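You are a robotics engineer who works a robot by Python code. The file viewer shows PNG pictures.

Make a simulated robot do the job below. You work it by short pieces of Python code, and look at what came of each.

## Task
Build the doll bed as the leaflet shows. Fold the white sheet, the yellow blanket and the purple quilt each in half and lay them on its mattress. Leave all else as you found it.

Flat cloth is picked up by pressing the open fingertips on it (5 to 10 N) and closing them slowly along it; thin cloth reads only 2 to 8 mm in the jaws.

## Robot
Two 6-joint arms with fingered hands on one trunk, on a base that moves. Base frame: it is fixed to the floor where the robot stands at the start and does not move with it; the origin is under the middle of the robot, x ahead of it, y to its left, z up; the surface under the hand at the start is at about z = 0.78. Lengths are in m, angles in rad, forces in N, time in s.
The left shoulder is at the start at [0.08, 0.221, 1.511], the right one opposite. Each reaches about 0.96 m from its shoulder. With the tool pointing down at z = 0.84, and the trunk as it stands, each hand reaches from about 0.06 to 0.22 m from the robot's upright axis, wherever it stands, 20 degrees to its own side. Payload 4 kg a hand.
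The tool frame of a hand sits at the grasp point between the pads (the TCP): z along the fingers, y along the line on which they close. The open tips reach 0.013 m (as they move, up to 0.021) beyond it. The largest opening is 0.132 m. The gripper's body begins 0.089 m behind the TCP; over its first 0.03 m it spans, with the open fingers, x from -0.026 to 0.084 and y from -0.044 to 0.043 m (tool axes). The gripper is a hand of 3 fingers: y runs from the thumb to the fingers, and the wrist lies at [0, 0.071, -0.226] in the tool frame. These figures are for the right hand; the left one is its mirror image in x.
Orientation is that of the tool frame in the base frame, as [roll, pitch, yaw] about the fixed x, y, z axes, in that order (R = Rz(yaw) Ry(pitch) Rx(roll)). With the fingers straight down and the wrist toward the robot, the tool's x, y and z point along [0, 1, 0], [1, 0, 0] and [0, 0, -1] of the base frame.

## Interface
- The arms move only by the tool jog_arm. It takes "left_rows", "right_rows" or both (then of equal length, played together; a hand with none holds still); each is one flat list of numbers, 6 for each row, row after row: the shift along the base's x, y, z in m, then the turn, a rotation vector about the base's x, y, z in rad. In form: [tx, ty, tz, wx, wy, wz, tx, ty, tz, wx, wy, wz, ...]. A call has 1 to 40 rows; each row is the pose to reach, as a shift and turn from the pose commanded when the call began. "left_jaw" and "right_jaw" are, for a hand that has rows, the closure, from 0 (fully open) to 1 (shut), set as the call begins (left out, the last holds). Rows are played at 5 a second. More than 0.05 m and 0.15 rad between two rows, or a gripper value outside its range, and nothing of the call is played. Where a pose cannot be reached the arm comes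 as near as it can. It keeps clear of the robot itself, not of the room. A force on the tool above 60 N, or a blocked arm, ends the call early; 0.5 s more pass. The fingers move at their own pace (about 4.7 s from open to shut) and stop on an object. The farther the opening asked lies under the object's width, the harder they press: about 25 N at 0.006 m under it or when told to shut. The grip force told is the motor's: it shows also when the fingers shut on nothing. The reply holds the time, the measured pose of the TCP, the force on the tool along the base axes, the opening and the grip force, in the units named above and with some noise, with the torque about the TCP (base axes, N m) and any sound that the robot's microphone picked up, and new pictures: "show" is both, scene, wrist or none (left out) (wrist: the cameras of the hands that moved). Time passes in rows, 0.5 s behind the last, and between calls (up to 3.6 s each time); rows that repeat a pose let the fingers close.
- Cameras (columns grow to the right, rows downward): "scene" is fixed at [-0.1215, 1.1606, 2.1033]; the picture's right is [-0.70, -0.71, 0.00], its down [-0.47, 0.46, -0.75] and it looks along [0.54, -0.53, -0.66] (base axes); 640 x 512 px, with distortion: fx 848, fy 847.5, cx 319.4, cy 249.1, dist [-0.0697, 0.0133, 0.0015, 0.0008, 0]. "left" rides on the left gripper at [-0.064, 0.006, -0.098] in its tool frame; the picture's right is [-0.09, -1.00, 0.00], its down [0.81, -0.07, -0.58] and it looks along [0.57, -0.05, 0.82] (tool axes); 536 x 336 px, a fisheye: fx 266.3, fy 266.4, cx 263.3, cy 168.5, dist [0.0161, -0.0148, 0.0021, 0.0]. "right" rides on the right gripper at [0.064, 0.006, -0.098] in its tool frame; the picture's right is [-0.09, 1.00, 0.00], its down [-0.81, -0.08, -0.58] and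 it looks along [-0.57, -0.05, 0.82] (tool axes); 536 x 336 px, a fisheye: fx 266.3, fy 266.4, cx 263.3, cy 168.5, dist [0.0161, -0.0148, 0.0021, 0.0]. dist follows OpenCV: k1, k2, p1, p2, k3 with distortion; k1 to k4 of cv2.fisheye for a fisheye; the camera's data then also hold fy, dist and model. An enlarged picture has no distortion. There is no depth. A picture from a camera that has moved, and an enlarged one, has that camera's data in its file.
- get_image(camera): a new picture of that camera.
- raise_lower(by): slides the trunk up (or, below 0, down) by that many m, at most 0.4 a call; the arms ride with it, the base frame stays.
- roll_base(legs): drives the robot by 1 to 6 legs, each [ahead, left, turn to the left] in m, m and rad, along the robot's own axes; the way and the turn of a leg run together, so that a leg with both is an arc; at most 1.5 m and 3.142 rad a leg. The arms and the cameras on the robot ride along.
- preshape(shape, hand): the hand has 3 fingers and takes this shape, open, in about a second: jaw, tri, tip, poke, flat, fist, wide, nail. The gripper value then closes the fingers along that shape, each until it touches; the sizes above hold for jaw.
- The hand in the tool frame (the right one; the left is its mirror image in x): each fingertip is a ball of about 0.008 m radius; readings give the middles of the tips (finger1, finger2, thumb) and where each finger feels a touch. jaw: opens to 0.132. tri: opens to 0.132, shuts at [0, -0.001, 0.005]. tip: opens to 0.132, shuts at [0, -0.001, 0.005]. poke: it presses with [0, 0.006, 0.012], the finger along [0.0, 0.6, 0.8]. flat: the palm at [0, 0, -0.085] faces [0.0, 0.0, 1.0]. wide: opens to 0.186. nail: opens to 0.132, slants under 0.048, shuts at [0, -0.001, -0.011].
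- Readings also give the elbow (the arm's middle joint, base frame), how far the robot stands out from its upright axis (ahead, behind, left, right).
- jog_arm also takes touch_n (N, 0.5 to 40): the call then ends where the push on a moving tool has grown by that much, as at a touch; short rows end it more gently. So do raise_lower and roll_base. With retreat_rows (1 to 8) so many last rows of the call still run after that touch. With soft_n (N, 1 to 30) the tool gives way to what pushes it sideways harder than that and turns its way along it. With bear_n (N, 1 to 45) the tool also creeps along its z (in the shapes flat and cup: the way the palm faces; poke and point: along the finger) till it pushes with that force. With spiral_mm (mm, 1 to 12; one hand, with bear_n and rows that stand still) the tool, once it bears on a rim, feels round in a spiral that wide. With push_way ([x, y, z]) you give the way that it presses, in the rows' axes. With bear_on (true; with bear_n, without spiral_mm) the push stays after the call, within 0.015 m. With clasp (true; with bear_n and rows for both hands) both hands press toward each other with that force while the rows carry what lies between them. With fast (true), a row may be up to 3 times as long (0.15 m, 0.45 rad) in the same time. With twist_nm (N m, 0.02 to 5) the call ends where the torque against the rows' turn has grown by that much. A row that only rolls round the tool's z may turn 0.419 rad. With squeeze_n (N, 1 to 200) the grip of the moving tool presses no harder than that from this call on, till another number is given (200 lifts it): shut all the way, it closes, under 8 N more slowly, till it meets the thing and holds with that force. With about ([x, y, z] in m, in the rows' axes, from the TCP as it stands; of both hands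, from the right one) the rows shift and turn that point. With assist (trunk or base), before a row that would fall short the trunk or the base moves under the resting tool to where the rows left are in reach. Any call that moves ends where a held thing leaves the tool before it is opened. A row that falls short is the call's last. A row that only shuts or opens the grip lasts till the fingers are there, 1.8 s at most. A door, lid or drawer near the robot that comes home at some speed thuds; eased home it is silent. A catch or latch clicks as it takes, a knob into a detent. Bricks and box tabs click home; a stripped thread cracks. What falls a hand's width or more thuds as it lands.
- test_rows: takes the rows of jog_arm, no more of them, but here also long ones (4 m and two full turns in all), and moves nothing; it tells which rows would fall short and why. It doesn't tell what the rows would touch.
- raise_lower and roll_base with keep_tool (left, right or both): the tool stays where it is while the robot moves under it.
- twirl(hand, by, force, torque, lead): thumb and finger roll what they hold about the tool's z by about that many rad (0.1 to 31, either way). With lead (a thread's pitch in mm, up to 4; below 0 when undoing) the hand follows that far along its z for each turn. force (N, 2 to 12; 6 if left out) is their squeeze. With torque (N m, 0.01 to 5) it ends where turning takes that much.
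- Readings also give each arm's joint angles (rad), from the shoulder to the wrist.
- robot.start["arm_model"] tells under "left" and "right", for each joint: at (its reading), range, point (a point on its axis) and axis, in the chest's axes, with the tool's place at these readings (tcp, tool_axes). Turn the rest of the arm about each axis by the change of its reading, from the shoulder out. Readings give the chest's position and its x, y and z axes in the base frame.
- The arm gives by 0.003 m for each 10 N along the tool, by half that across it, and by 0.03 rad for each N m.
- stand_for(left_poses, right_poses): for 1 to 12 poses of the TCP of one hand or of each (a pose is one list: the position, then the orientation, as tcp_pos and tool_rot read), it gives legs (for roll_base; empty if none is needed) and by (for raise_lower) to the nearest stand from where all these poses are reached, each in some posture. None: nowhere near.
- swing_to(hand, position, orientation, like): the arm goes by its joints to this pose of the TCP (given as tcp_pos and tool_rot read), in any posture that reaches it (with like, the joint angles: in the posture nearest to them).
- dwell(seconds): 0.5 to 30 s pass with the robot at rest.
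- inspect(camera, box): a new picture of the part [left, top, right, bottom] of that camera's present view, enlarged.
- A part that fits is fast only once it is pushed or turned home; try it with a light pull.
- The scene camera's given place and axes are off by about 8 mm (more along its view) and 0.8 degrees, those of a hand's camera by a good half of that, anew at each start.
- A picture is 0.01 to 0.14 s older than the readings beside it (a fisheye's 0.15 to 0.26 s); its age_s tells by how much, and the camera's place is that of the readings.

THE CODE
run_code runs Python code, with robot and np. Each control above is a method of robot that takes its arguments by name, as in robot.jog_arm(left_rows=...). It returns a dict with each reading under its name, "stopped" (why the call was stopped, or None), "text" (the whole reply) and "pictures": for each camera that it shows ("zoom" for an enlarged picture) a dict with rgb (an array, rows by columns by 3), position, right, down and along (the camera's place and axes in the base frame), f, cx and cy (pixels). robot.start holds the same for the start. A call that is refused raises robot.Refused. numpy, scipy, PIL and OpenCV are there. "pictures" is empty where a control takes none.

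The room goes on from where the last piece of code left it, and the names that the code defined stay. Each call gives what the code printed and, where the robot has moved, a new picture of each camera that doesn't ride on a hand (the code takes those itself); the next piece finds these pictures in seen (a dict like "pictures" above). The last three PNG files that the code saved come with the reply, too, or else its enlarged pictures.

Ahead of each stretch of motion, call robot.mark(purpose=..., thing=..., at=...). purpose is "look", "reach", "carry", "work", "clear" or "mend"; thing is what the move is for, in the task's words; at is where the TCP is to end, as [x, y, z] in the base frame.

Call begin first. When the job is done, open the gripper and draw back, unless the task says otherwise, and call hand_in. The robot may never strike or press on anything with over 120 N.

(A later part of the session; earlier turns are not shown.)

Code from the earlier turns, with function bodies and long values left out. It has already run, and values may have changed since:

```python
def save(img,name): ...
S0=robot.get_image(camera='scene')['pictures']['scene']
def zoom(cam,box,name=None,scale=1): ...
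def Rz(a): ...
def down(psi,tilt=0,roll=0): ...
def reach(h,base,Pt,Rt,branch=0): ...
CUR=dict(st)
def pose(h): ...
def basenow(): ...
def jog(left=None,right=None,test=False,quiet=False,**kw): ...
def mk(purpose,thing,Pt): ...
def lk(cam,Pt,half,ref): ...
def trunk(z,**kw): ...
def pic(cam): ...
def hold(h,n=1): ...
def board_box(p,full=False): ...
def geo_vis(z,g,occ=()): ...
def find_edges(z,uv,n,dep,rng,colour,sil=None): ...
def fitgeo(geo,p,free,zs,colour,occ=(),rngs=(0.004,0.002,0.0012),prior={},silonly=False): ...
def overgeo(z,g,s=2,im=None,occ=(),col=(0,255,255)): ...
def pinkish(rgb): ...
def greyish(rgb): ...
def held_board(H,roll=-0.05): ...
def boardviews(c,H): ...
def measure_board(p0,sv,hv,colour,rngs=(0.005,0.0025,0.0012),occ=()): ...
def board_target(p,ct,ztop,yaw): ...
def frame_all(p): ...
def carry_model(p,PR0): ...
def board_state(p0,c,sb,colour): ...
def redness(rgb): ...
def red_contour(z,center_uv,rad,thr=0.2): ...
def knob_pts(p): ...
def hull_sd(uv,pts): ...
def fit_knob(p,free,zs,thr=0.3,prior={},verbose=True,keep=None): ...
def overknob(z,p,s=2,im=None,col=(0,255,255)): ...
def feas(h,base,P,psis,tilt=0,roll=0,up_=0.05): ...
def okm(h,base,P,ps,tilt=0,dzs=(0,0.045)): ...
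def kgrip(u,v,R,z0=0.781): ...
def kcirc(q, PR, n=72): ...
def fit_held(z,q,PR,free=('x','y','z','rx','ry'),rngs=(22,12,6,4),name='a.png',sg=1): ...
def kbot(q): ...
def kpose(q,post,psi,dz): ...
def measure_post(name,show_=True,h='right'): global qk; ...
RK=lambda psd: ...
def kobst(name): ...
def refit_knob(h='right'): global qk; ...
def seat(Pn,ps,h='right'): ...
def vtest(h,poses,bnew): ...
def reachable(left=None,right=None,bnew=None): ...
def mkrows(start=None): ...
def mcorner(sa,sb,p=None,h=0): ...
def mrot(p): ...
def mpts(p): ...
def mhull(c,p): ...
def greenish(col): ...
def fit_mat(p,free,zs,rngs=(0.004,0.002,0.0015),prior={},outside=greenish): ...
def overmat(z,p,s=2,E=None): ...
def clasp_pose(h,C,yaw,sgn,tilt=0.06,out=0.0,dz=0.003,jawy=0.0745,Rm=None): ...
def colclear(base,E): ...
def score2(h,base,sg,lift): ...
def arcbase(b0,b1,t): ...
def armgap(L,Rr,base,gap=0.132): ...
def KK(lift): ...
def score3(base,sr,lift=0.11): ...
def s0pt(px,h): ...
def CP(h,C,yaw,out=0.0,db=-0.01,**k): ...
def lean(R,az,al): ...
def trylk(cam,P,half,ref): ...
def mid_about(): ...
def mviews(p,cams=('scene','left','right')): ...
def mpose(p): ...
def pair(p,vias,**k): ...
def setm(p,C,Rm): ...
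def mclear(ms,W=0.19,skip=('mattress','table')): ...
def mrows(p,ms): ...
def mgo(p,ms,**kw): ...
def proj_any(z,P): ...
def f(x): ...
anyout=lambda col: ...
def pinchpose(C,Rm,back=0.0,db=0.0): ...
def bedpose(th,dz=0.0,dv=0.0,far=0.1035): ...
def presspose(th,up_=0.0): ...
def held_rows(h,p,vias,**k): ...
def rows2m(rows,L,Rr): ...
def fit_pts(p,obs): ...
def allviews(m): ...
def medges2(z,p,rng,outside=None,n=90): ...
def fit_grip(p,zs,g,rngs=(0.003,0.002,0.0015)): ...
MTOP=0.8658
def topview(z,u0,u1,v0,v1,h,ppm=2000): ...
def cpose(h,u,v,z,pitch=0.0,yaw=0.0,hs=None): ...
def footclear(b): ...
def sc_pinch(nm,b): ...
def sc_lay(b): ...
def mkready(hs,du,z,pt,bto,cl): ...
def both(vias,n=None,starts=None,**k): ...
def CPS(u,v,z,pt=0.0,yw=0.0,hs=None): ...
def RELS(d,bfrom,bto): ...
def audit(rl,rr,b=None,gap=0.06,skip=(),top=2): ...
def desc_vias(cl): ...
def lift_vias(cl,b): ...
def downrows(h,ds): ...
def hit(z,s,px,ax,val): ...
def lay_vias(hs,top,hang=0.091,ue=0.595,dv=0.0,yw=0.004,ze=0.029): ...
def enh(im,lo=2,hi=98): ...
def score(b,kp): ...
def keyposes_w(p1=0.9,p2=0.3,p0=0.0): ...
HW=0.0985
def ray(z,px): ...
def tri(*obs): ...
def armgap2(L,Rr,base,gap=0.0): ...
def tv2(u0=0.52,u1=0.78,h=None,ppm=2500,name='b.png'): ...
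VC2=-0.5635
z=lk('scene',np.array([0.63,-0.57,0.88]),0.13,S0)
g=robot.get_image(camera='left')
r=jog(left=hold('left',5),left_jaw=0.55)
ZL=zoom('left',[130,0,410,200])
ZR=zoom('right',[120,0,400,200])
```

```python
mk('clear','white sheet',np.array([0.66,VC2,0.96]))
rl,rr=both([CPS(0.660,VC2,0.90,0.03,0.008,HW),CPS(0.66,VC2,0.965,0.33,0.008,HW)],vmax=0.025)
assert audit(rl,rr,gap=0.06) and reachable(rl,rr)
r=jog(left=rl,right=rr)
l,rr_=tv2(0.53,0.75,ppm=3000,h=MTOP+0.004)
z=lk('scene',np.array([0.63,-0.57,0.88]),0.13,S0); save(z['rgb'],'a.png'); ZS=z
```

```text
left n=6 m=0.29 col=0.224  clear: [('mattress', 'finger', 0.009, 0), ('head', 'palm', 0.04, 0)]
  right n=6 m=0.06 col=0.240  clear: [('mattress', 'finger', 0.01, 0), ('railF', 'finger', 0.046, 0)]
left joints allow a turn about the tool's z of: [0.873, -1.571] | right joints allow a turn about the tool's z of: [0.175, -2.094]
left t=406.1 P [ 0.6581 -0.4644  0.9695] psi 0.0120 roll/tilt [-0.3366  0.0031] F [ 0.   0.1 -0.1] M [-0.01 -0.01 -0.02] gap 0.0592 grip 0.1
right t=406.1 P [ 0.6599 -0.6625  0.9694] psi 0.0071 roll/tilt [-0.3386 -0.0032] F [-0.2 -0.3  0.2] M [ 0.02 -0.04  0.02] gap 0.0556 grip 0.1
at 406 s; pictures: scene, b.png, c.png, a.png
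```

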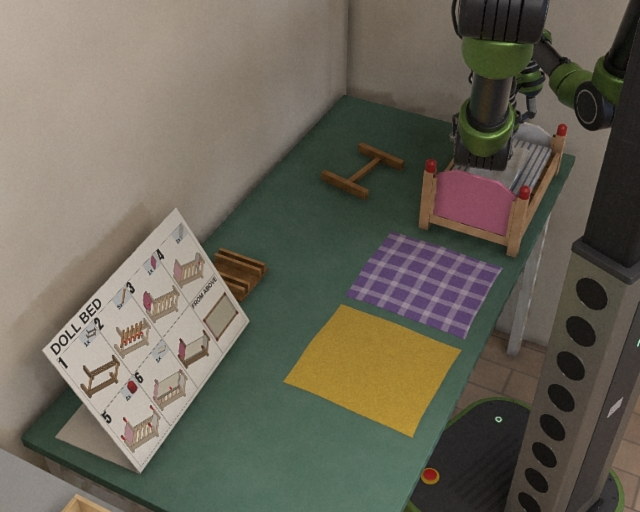

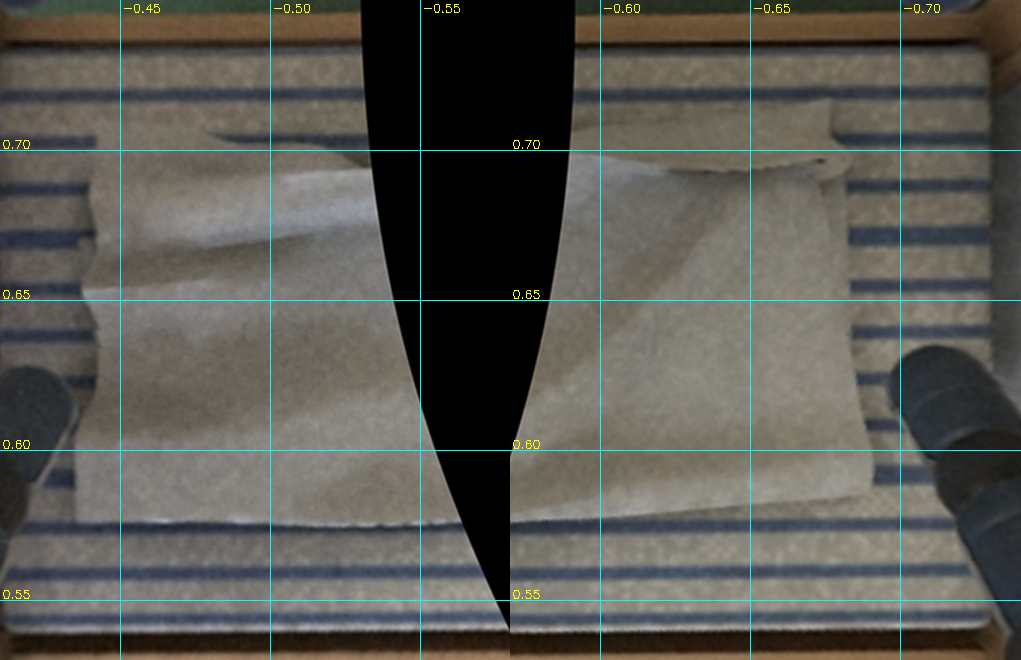

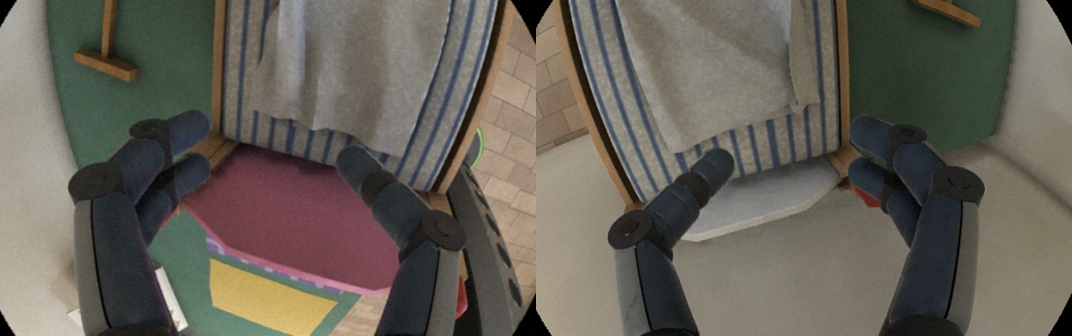

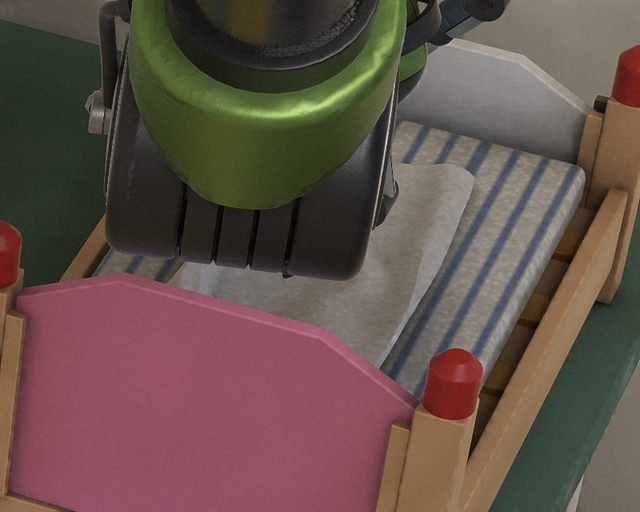

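```python
ZL=zoom('left',[230,50,350,150]); ZR=zoom('right',[190,50,310,150]); save(np.hstack([enh(ZL['rgb'],1,99.5),enh(ZR['rgb'],1,99.5)]),'a.png')
ZL2=zoom('left',[230,0,470,180]); ZR2=zoom('right',[60,0,300,180]); save(np.hstack([enh(ZL2['rgb'],1,99.5),enh(ZR2['rgb'],1,99.5)]),'b.png')
```

```text
at 406 s; pictures: a.png, b.png
```

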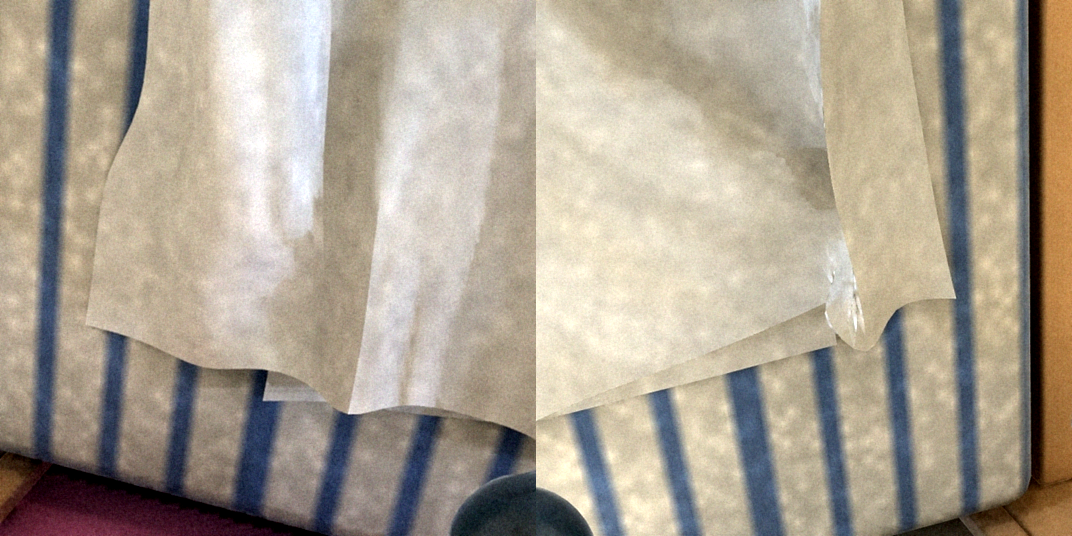

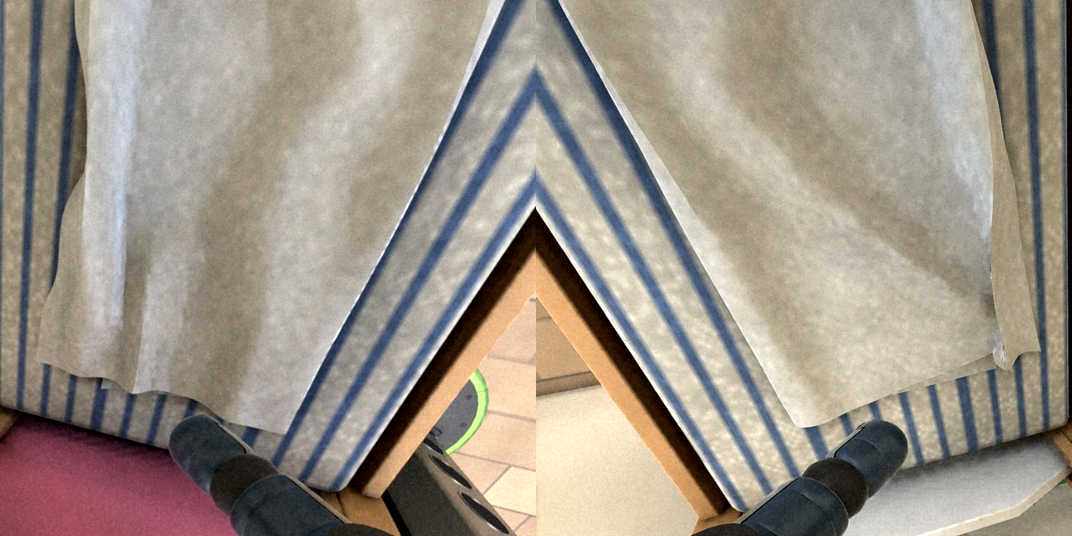

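```python
for nm,z,pts in (('L',ZL,[(86,325),(263,401),(350,413),(100,200),(140,110),(148,0)]),('R',ZR,[(955-536,298),(835-536,346),(865-536,350),(828-536,305),(925-536,150),(905-536,0),(835-536,190),(820-536,0)])):
    print(nm,[np.round(hit(z,1,p,2,MTOP+0.004),3)[:2].tolist() for p in pts])
def hp(u,v,z,pt,yw): return cpose('left',u,v,z,pt,yw,0.0)
bn=basenow()
for dz in (0,-0.005,-0.01):
  for du in (0,0.02):
    b=(bn[0]+du,bn[1],bn[2],bn[3]+dz)
    print(dz,du,[np.round(reach(h,b,*p)[1],2) if reach(h,b,*p) else None for h,p in (('left',hp(0.678,-0.466,0.878,-0.045,0.0)),('right',hp(0.695,-0.656,0.878,-0.045,0.03)))])
```

```text
L [[0.709, -0.442], [0.67, -0.435], [0.653, -0.437], [0.708, -0.468], [0.702, -0.485], [0.702, -0.503]]
R [[0.718, -0.678], [0.692, -0.683], [0.698, -0.685], [0.691, -0.674], [0.713, -0.648], [0.711, -0.622], [0.695, -0.652], [0.695, -0.62]]
0 0 [np.float64(-0.04), np.float64(0.13)]
0 0.02 [np.float64(0.14), np.float64(0.11)]
-0.005 0 [np.float64(0.07), np.float64(0.12)]
-0.005 0.02 [np.float64(0.2), np.float64(0.1)]
-0.01 0 [np.float64(0.14), np.float64(0.1)]
-0.01 0.02 [np.float64(0.25), np.float64(0.08)]
at 406 s; pictures: none, as the robot has not moved
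```

```python
mk('mend','white sheet',np.array([0.684,-0.561,0.884]))
r=trunk(basenow()[3]-0.01)
def kk(z,pt): return {'left':hp(0.676,-0.465,z,pt,0.0),'right':hp(0.692,-0.657,z,pt,0.04)}
rl,rr=both([kk(0.915,0.10),kk(0.888,-0.035)],vmax=0.02,wmax=0.075)
assert audit(rl,rr,gap=0.03) and reachable(rl,rr)
print(min(armgap2(a,c,basenow())[0] for a,c in zip(rl,rr)),len(rl))
r=jog(left=rl,right=rr,left_jaw=0.765,right_jaw=0.875)
ZL=zoom('left',[160,40,380,230]); ZR=zoom('right',[150,40,370,230]); save(np.hstack([enh(ZL['rgb'],1,99.5),enh(ZR['rgb'],1,99.5)]),'a.png')
l,rr_=tv2(0.60,0.75,ppm=3000,h=MTOP+0.004)
```

```text
stopped None base [ 0.3631 -0.1578 -0.3687  1.5708]
  left n=7 m=0.28 col=0.228  clear: [('mattress', 'finger', 0.012, 6), ('postFL', 'finger', 0.039, 6)]
  right n=7 m=0.05 col=0.246  clear: [('mattress', 'finger', 0.012, 6), ('railF', 'finger', 0.034, 6)]
0.013 7
left joints allow a turn about the tool's z of: [0.349, -1.745] | right joints allow a turn about the tool's z of: [0.175, -2.269]
left t=409.1 P [ 0.6759 -0.465   0.8928] psi 0.0000 roll/tilt [0.0156 0.    ] F [0.2 0.7 1. ] M [-0.08 -0.01  0.03] gap 0.0311 grip 0.1
right t=409.1 P [ 0.6922 -0.6566  0.8926] psi 0.0401 roll/tilt [0.0206 0.002 ] F [ 0.5  0.3 -0.2] M [-0.03  0.08  0.01] gap 0.0154 grip 0.0
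at 409 s; pictures: scene, a.png, b.png, c.png
```

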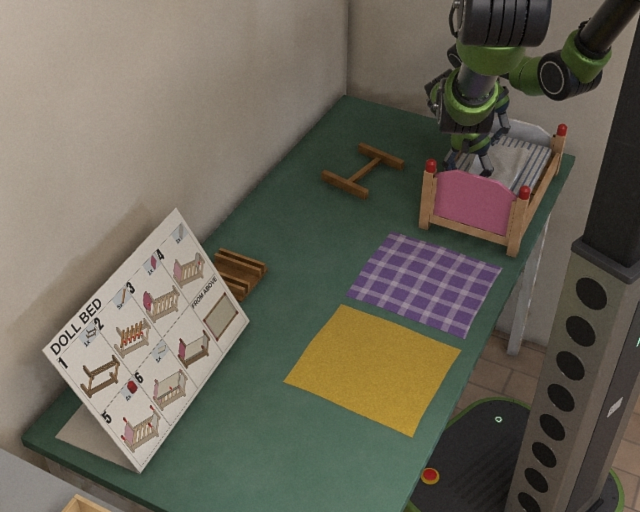

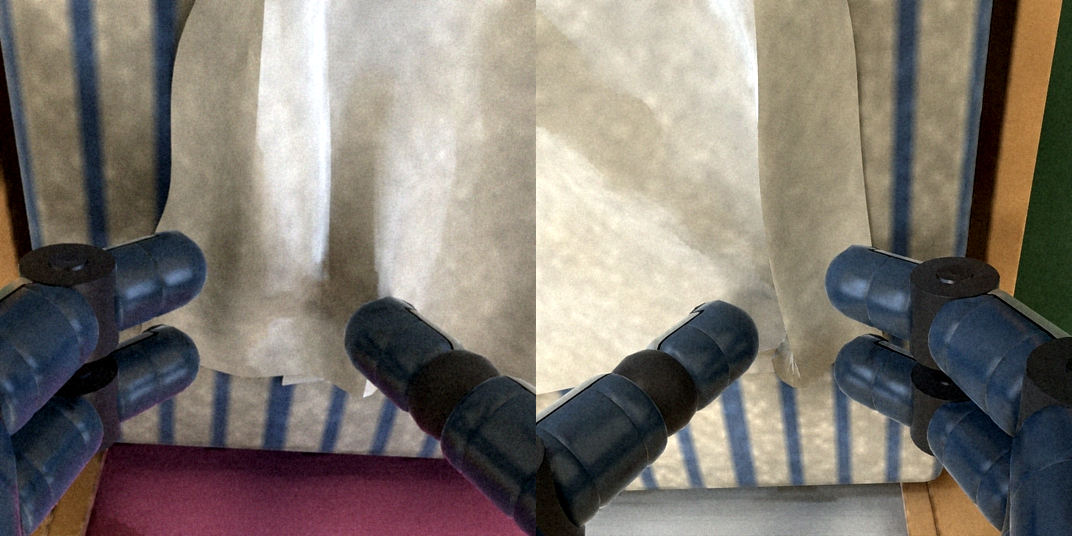

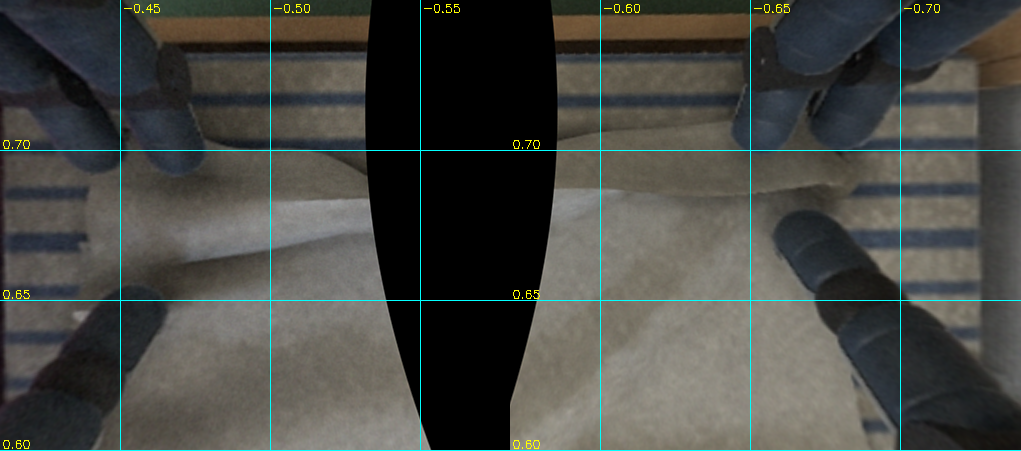

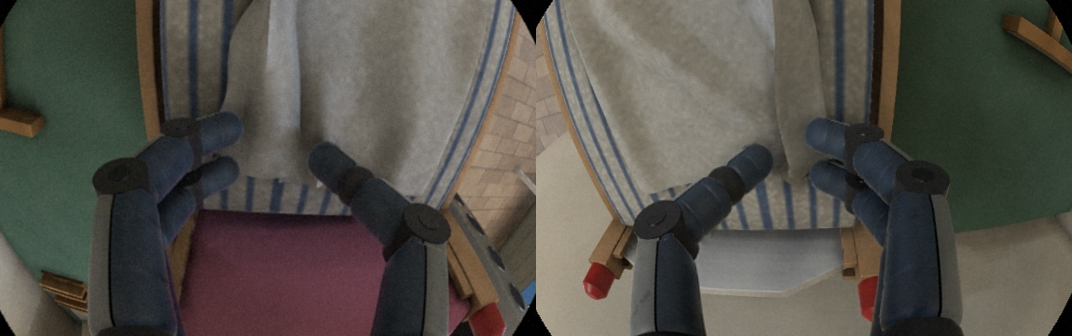

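```python
PL,RL=pose('left'); PR,RR_=pose('right')
RL=Rz(0.0)@down(0,0,0.026); RR_=Rz(0.04)@down(0,0,0.026)
ds=[0.004,0.008,0.010,0.0105,0.0105]
rl=[(PL-[0.001,0,d],RL) for d in ds]; rr=[(PR-[0.0025,0,d],RR_) for d in ds]
assert reachable(rl,rr)
r=jog(left=rl,right=rr,bear_n=6)
for h in ('left','right'): print(CUR[h+'_fingertips'],r.get(h+'_touch'))
r=jog(left=downrows('left',[0.001]*8),right=downrows('right',[0.001]*8),bear_n=7,left_jaw=1.0,right_jaw=1.0)
for h in ('left','right'): print(CUR[h+'_fingertips'],r.get(h+'_touch'))
ZL=zoom('left',[160,40,380,230]); ZR=zoom('right',[150,40,370,230]); save(np.hstack([enh(ZL['rgb'],1,99.5),enh(ZR['rgb'],1,99.5)]),'a.png')
```

```text
left joints allow a turn about the tool's z of: [0.175, -1.745] | right joints allow a turn about the tool's z of: [3.665, -2.269]
left t=410.5 P [ 0.6752 -0.4651  0.8837] psi 0.0001 roll/tilt [0.0296 0.003 ] F [-0.3  2.   3.9] M [-0.11 -0.1   0.05] gap 0.0315 grip 0.1
right t=410.5 P [ 0.6898 -0.6565  0.8832] psi 0.0380 roll/tilt [ 0.0266 -0.    ] F [-0.8  0.9  7.4] M [-0.04  0.05  0.  ] gap 0.0164 grip 0.1
[[-0.012, 0.0229, 0.0059], [0.0122, 0.0233, 0.0053], [0.0003, -0.0248, 0.0033]] None
[[0.0116, 0.0155, 0.0057], [-0.012, 0.016, 0.0047], [0.0006, -0.0183, 0.004]] None
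left_mean force: [0.74, 0.62, 6.68] | right_mean force: [0.44, 1.08, 6.16] | left joints allow a turn about the tool's z of: [0.175, -1.745] | right joints allow a turn about the tool's z of: [3.665, -2.269]
left t=412.8 P [ 0.6754 -0.4657  0.8819] psi 0.0001 roll/tilt [0.0296 0.002 ] F [ 1.4 -0.2  4.1] M [-0.08  0.02  0.05] gap 0.0046 grip 24.6
right t=412.8 P [ 0.6902 -0.6571  0.8824] psi 0.0400 roll/tilt [ 0.0226 -0.002 ] F [1.8 1.2 5.8] M [-0.06 -0.01  0.04] gap 0.0021 grip 25.5
[[-0.0113, -0.001, 0.0026], [0.0125, -0.0008, 0.004], [-0.0001, -0.0139, 0.0012]] None
[[0.0121, 0.0019, 0.003], [-0.0122, 0.0029, 0.0048], [0.0003, -0.0128, 0.0027]] None
at 413 s; pictures: scene, a.png
```

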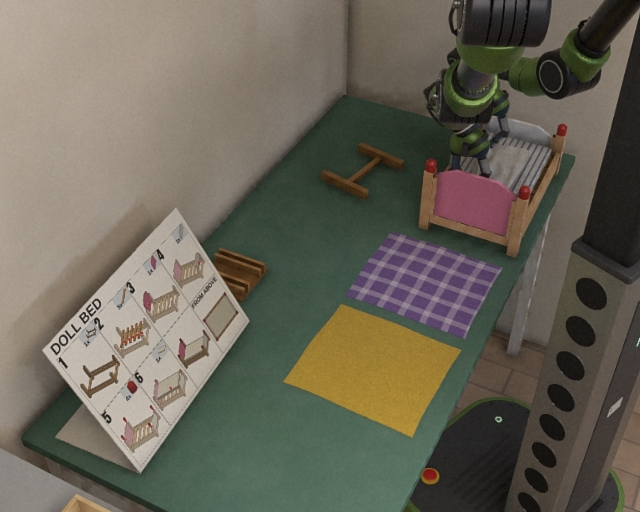

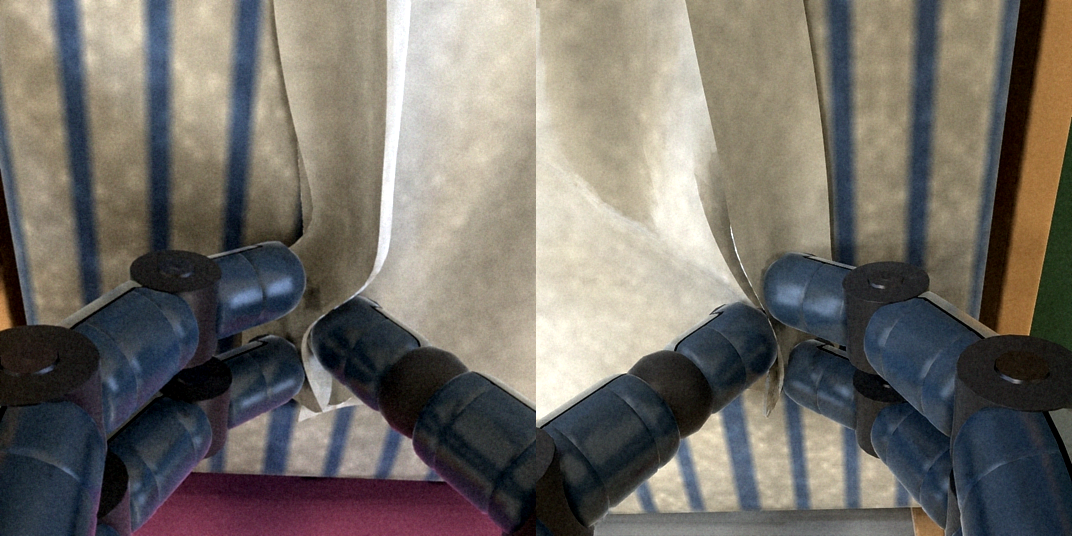

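```python
def k2(u,v,z,pt,du=0.0,hs=0.0965): return {'left':hp(u-du/2,v+hs,z,pt,0.01),'right':hp(u+du/2,v-hs,z,pt,0.02)}
rl,rr=both([k2(0.681,-0.5615,0.895,0.03,0.013,0.096),k2(0.665,-0.5615,0.935,0.2,0.006,0.097)],vmax=0.016)
assert audit(rl,rr,gap=0.0) and reachable(rl,rr)
r=jog(left=rl,right=rr)
l,rr_=tv2(0.53,0.75,ppm=3000,h=MTOP+0.004)
z=lk('scene',np.array([0.64,-0.57,0.89]),0.13,S0); save(z['rgb'],'a.png'); ZS=z
```

```text
left n=6 m=0.23 col=0.241  clear: [('mattress', 'finger', 0.006, 0), ('head', 'palm', 0.039, 0)]
  right n=6 m=0.04 col=0.265  clear: [('mattress', 'finger', 0.006, 0), ('railF', 'finger', 0.044, 0)]
left joints allow a turn about the tool's z of: [0.873, -1.571] | right joints allow a turn about the tool's z of: [0.0, -2.094]
left t=414.7 P [ 0.661  -0.4637  0.9388] psi 0.0087 roll/tilt [-0.2076 -0.0031] F [-0.1 -0.5  0. ] M [ 0.02 -0.01  0.01] gap 0.0042 grip 24.9
right t=414.7 P [ 0.6665 -0.6579  0.9371] psi 0.0225 roll/tilt [-0.2096  0.0071] F [ 0.3  0.6 -0.2] M [-0.05  0.07  0.  ] gap 0.0021 grip 25.1
at 415 s; pictures: scene, b.png, c.png, a.png
```

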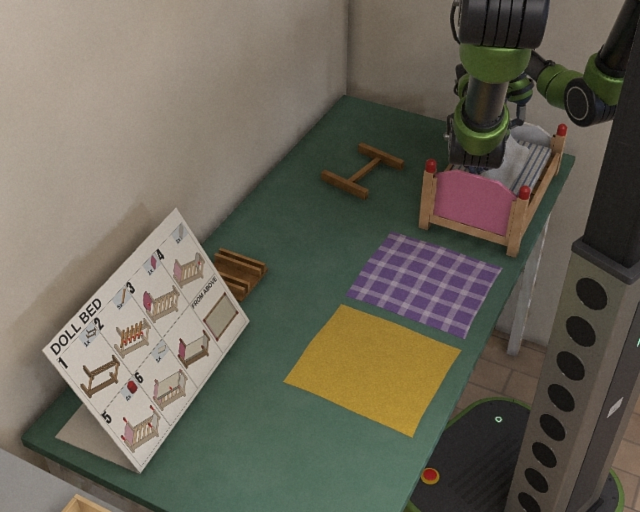

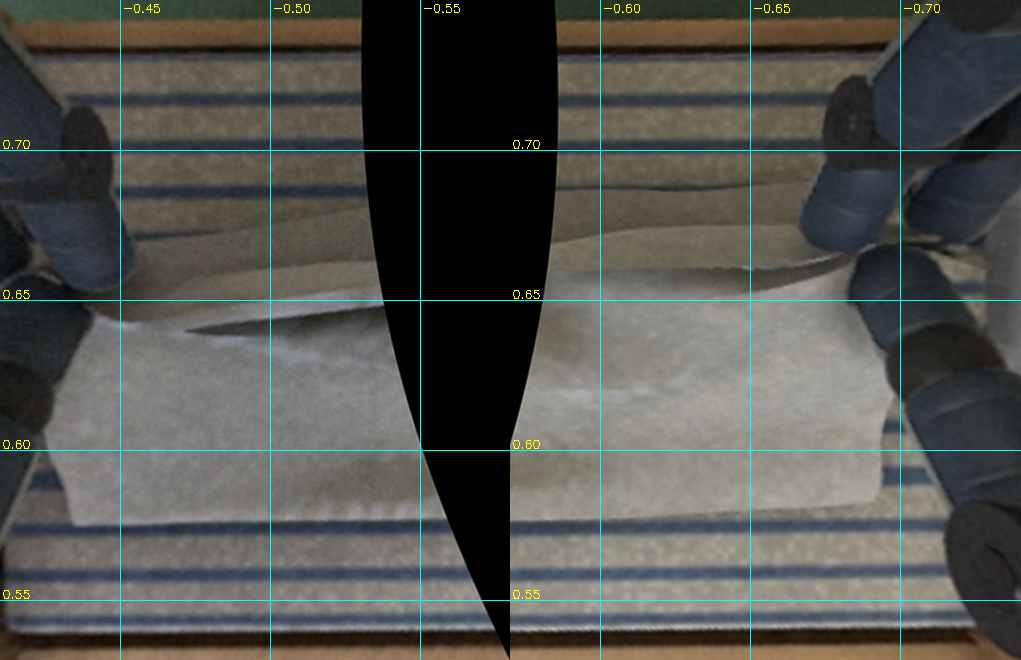

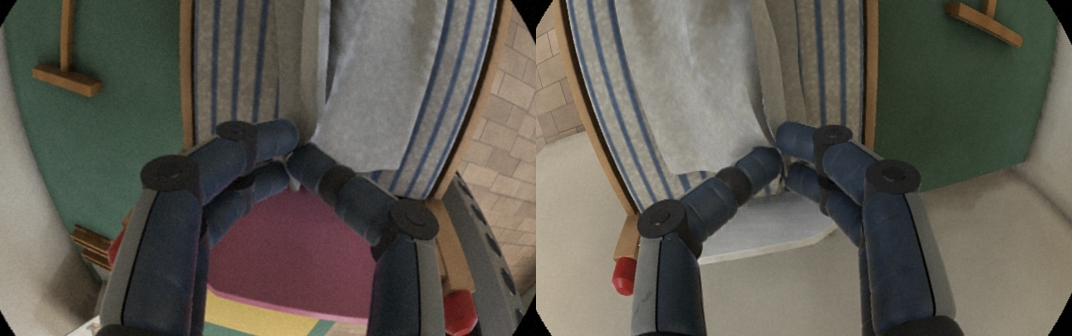

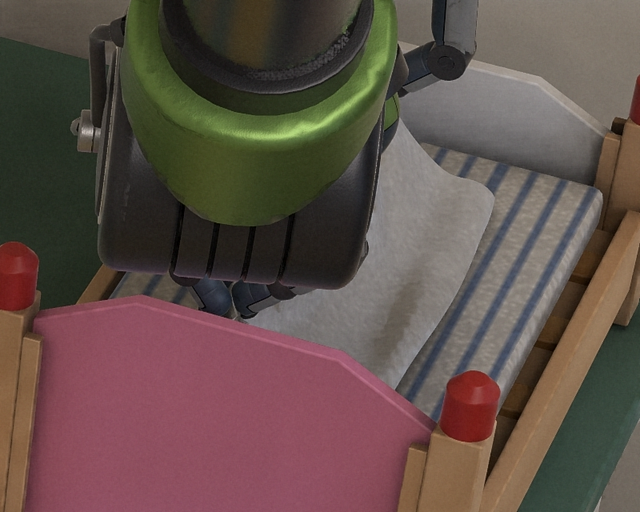

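```python
VC=-0.566
def k2(u,v,z,pt,du=0.0,hs=0.097,dz=0.0): return {'left':hp(u-du/2,v+hs,z+dz/2,pt,0.01),'right':hp(u+du/2,v-hs,z-dz/2,pt,0.01)}
rl,rr=both([k2(0.665,-0.563,1.0,0.5),k2(0.68,VC,1.075,0.8),k2(0.69,VC,1.122,0.95)],vmax=0.026)
assert audit(rl,rr,gap=0.0) and reachable(rl,rr)
g_=min(armgap2(a,c,basenow()) for a,c in zip(rl,rr)); print(g_); assert g_[0]>0.005
r=jog(left=rl,right=rr)
l=pic('left'); rr_=pic('right'); save(np.hstack([l['rgb'],rr_['rgb']]),'c.png')
ZL=zoom('left',[380,0,500,170]); ZR=zoom('right',[30,0,150,170]); save(np.hstack([ZL['rgb'],ZR['rgb']]),'a.png')
z=lk('scene',np.array([0.70,-0.52,0.96]),0.15,S0); save(z['rgb'],'b.png'); ZS=z
```

```text
left n=10 m=0.11 col=0.194  clear: [('head', 'finger', 0.047, 0), ('postFL', 'finger', 0.053, 0)]
  right n=10 m=0.05 col=0.196  clear: [('mattress', 'finger', 0.061, 0), ('foot', 'finger', 0.073, 0)]
(0.014, 'cam', 'cam')
left joints allow a turn about the tool's z of: [0.175, -1.571] | right joints allow a turn about the tool's z of: [0.175, -1.92]
left t=417.2 P [ 0.6861 -0.4695  1.1246] psi 0.0087 roll/tilt [-0.9656  0.0049] F [-0.4 -0.5 -2.4] M [ 0.   -0.32  0.05] gap 0.0038 grip 25.0
right t=417.2 P [ 0.6864 -0.6633  1.1243] psi -0.0018 roll/tilt [-0.9586  0.0032] F [-1.3 -1.5  1.4] M [0.12 0.04 0.23] gap 0.0021 grip 25.4
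at 418 s; pictures: scene, c.png, a.png, b.png
```

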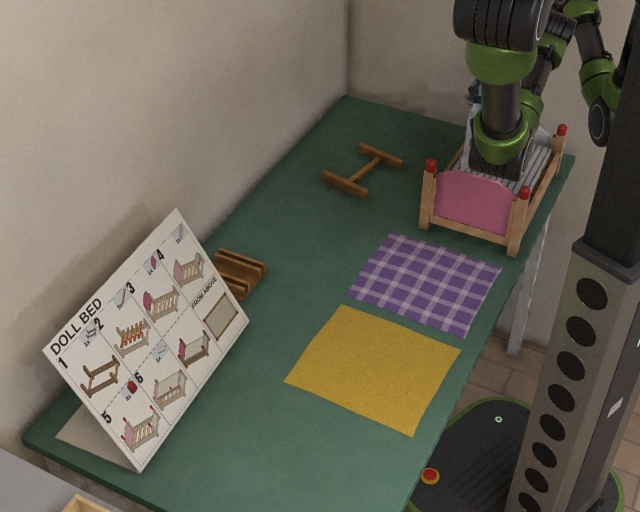

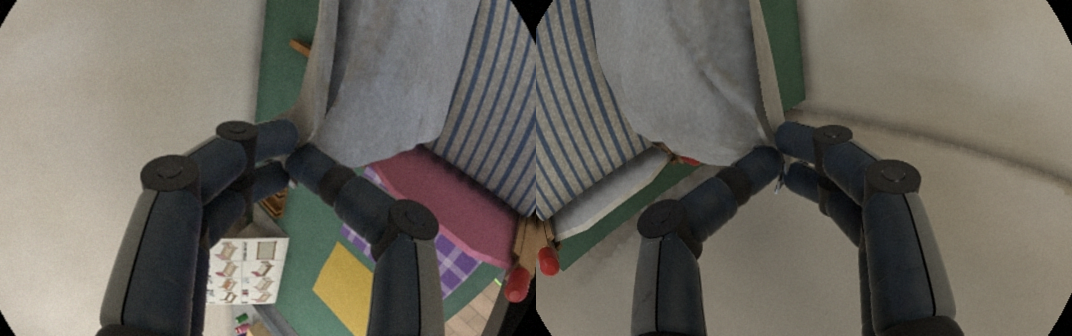

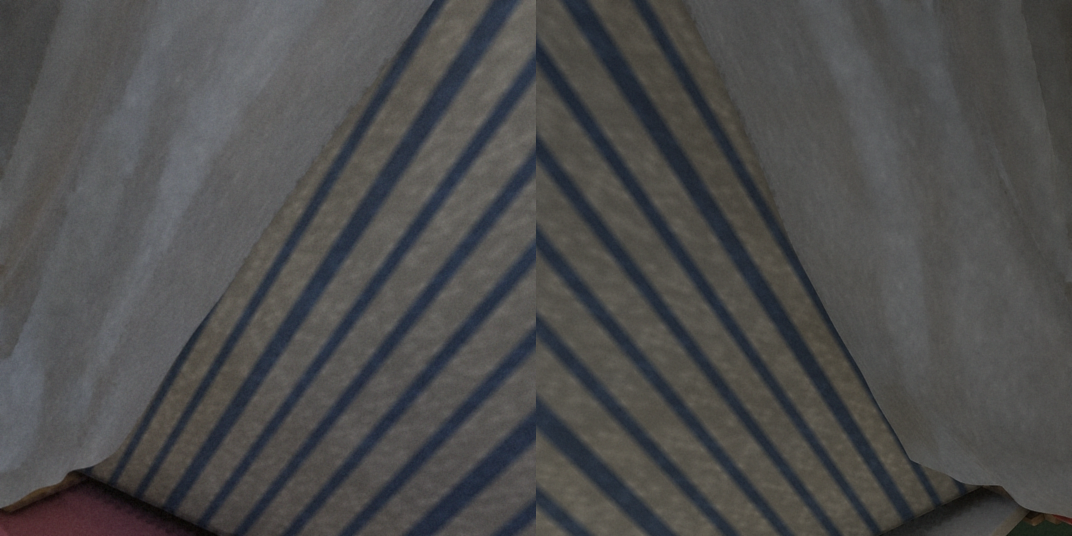

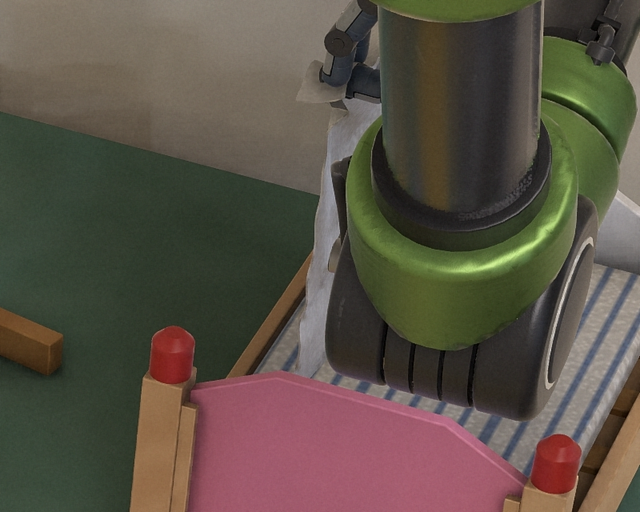

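```python
for z in (0.87,0.88,0.89,0.90):
    print(z,'L',[np.round(hit(ZL,1,p,2,z),3)[:2].tolist() for p in ((118,452),(195,325),(300,180),(437,0))],'R',[np.round(hit(ZR,1,(p[0]-536,p[1]),2,z),3)[:2].tolist() for p in ((908,455),(850,350),(780,225),(688,0))])
print([np.round(hit(ZS,1,p,1,-0.445),3).tolist() for p in ((299,372),(305,300),(316,210))])
```

```text
0.87 L [[0.705, -0.428], [0.703, -0.5], [0.695, -0.559], [0.687, -0.61]] R [[0.687, -0.697], [0.688, -0.64], [0.688, -0.588], [0.699, -0.518]]
0.88 L [[0.702, -0.432], [0.7, -0.501], [0.693, -0.558], [0.685, -0.608]] R [[0.684, -0.694], [0.685, -0.639], [0.686, -0.588], [0.696, -0.521]]
0.89 L [[0.699, -0.435], [0.697, -0.502], [0.69, -0.558], [0.682, -0.605]] R [[0.682, -0.69], [0.683, -0.637], [0.683, -0.588], [0.693, -0.523]]
0.9 L [[0.696, -0.438], [0.694, -0.503], [0.687, -0.557], [0.68, -0.603]] R [[0.679, -0.687], [0.68, -0.636], [0.681, -0.588], [0.691, -0.526]]
[[0.682, -0.445, 0.933], [0.684, -0.445, 0.982], [0.685, -0.445, 1.042]]
at 418 s; pictures: none, as the robot has not moved
```

```python
rl,rr=both([k2(0.712,VC,1.113,0.92),k2(0.705,VC,1.097,0.87),k2(0.668,VC,1.078,0.78),k2(0.62,VC,1.04,0.56),k2(0.54,VC,0.962,0.13)],vmax=0.018)
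assert audit(rl,rr,gap=0.0,top=3) and reachable(rl,rr)
g_=min(armgap2(a,c,basenow()) for a,c in zip(rl,rr)); print(g_); assert g_[0]>0.005
mk('mend','white sheet',np.array([0.54,VC,0.966]))
r=jog(left=rl,right=rr)
l,rr_=tv2(0.52,0.76,ppm=2800,h=MTOP+0.002)
```

```text
left n=17 m=0.11 col=0.195  clear: [('postNL', 'finger', 0.045, 16), ('head', 'finger', 0.051, 16), ('mattress', 'finger', 0.086, 16)]
  right n=17 m=-0.01 col=0.192  clear: [('postNR', 'finger', 0.063, 16), ('foot', 'finger', 0.081, 16), ('mattress', 'finger', 0.086, 16)]
Traceback (most recent call last):
  File "code218", line 2, in <module>
    assert audit(rl,rr,gap=0.0,top=3) and reachable(rl,rr)
           ^^^^^^^^^^^^^^^^^^^^^^^^^^^^^^^^^^^^^^^^^^^^^^^
AssertionError
at 418 s; pictures: none, as the robot has not moved
```

```python
rl,rr=both([k2(0.712,VC,1.113,0.92),k2(0.705,VC,1.097,0.87),k2(0.668,VC,1.078,0.80),k2(0.62,VC,1.04,0.60),k2(0.542,VC,0.962,0.21)],vmax=0.018)
assert audit(rl,rr,gap=0.0,top=3) and reachable(rl,rr)
g_=min(armgap2(a,c,basenow()) for a,c in zip(rl,rr)); print(g_); assert g_[0]>0.005
mk('mend','white sheet',np.array([0.542,VC,0.966]))
r=jog(left=rl,right=rr)
l,rr_=tv2(0.52,0.76,ppm=2800,h=MTOP+0.002)
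```

```text
left n=17 m=0.11 col=0.192  clear: [('postNL', 'finger', 0.046, 16), ('head', 'finger', 0.051, 16), ('mattress', 'finger', 0.085, 16)]
  right n=17 m=0.03 col=0.184  clear: [('postNR', 'finger', 0.064, 16), ('foot', 'finger', 0.081, 16), ('mattress', 'finger', 0.085, 16)]
(0.012, 'wrist', 'fore')
left joints allow a turn about the tool's z of: [0.524, -1.396] | right joints allow a turn about the tool's z of: [0.0, -1.92]
left t=422.9 P [ 0.5411 -0.4688  0.9667] psi 0.0142 roll/tilt [-0.2216 -0.0051] F [0.5 0.  1.5] M [-0.05  0.09  0.02] gap 0.0038 grip 25.1
right t=422.9 P [ 0.5406 -0.6633  0.967 ] psi 0.0170 roll/tilt [-0.2286 -0.    ] F [-0.   0.6  0.8] M [-0.06 -0.    0.01] gap 0.0018 grip 24.9
at 423 s; pictures: scene, b.png, c.png
```

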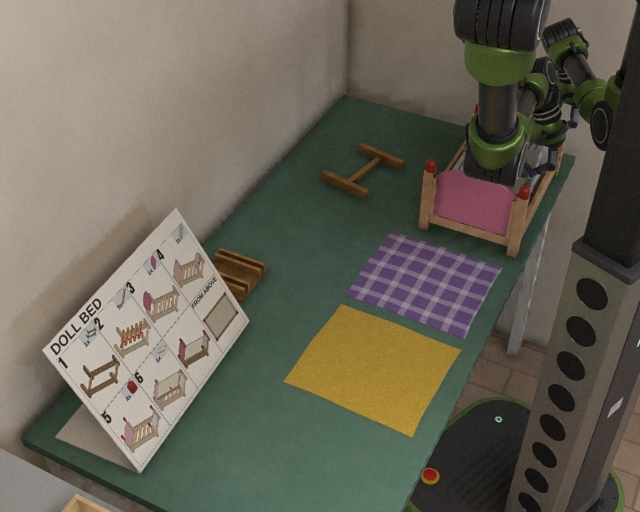

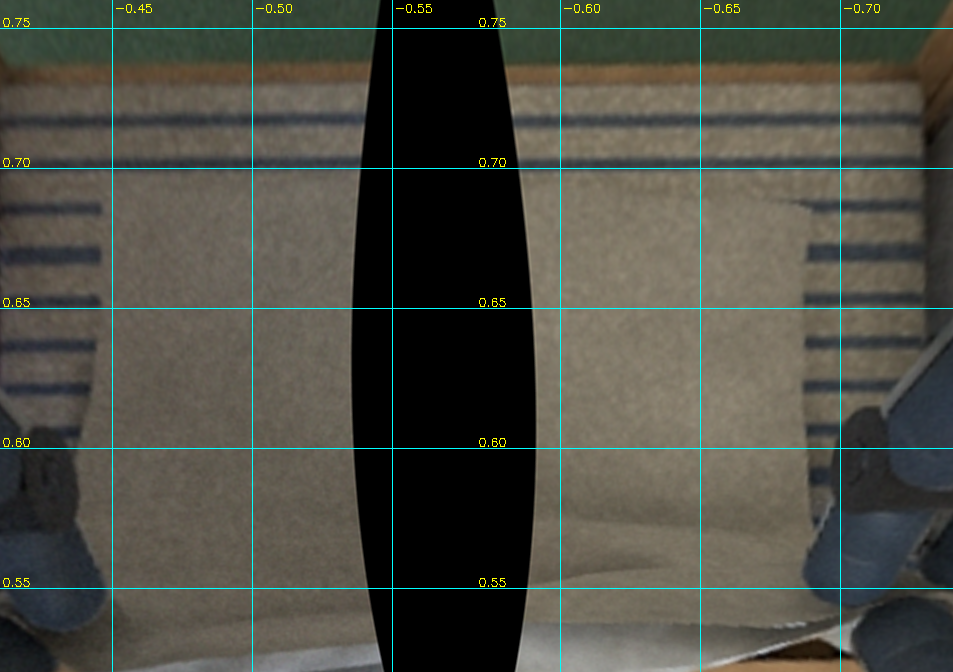

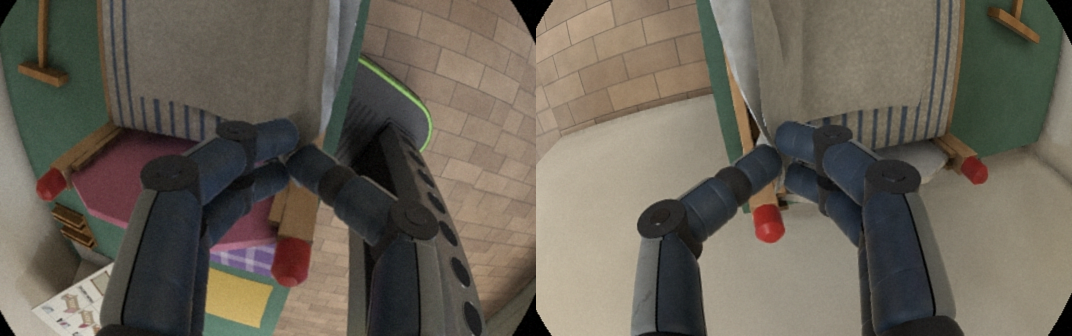

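```python
V3=-0.567
rl,rr=both([k2(0.555,V3,0.946,0.19),k2(0.59,V3,0.928,0.15),k2(0.64,V3,0.906,0.08),k2(0.682,V3,0.896,0.04,du=-0.002),k2(0.692,V3,0.893,0.03,du=-0.002),k2(0.686,V3,0.887,0.02,du=-0.002),k2(0.679,V3,0.8845,0.0,du=-0.002)],vmax=0.014)
assert audit(rl,rr,gap=0.0,top=3) and reachable(rl,rr)
print([np.round(0.5*(a[0]+b[0]),3)[[0,2]].tolist() for a,b in zip(rl,rr)])
g_=min(armgap2(a,c,basenow()) for a,c in zip(rl,rr)); print(g_); assert g_[0]>0.005
mk('work','white sheet',np.array([0.679,V3,0.889]))
r=jog(left=rl,right=rr)
l,rr_=tv2(0.53,0.75,ppm=3000,h=MTOP+0.004)
ZL=zoom('left',[160,0,380,200]); ZR=zoom('right',[150,0,370,200]); save(np.hstack([enh(ZL['rgb'],1,99.5),enh(ZR['rgb'],1,99.5)]),'a.png')
```

```text
left n=16 m=0.24 col=0.196  clear: [('mattress', 'finger', 0.009, 15), ('postFL', 'finger', 0.044, 14), ('head', 'palm', 0.044, 15)]
  right n=16 m=0.05 col=0.187  clear: [('mattress', 'finger', 0.009, 15), ('railF', 'finger', 0.05, 13), ('postFR', 'finger', 0.051, 14)]
[[0.543, 0.964], [0.548, 0.956], [0.558, 0.947], [0.57, 0.941], [0.582, 0.936], [0.594, 0.93], [0.606, 0.924], [0.618, 0.919], [0.631, 0.914], [0.643, 0.909], [0.656, 0.906], [0.669, 0.904], [0.682, 0.9], [0.69, 0.895], [0.682, 0.89], [0.679, 0.889]]
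(0.014, 'cam', 'cam')
left joints allow a turn about the tool's z of: [0.349, -1.745] | right joints allow a turn about the tool's z of: [0.349, -2.269]
left t=426.5 P [ 0.6796 -0.4699  0.889 ] psi 0.0070 roll/tilt [-0.0156 -0.    ] F [ 1.4 -0.3  1.8] M [0.01 0.11 0.01] gap 0.0038 grip 24.5
right t=426.5 P [ 0.6782 -0.6638  0.8888] psi 0.0090 roll/tilt [-0.0106 -0.002 ] F [0.3 0.1 0.3] M [0.03 0.02 0.01] gap 0.0021 grip 25.1
at 427 s; pictures: scene, b.png, c.png, a.png
```

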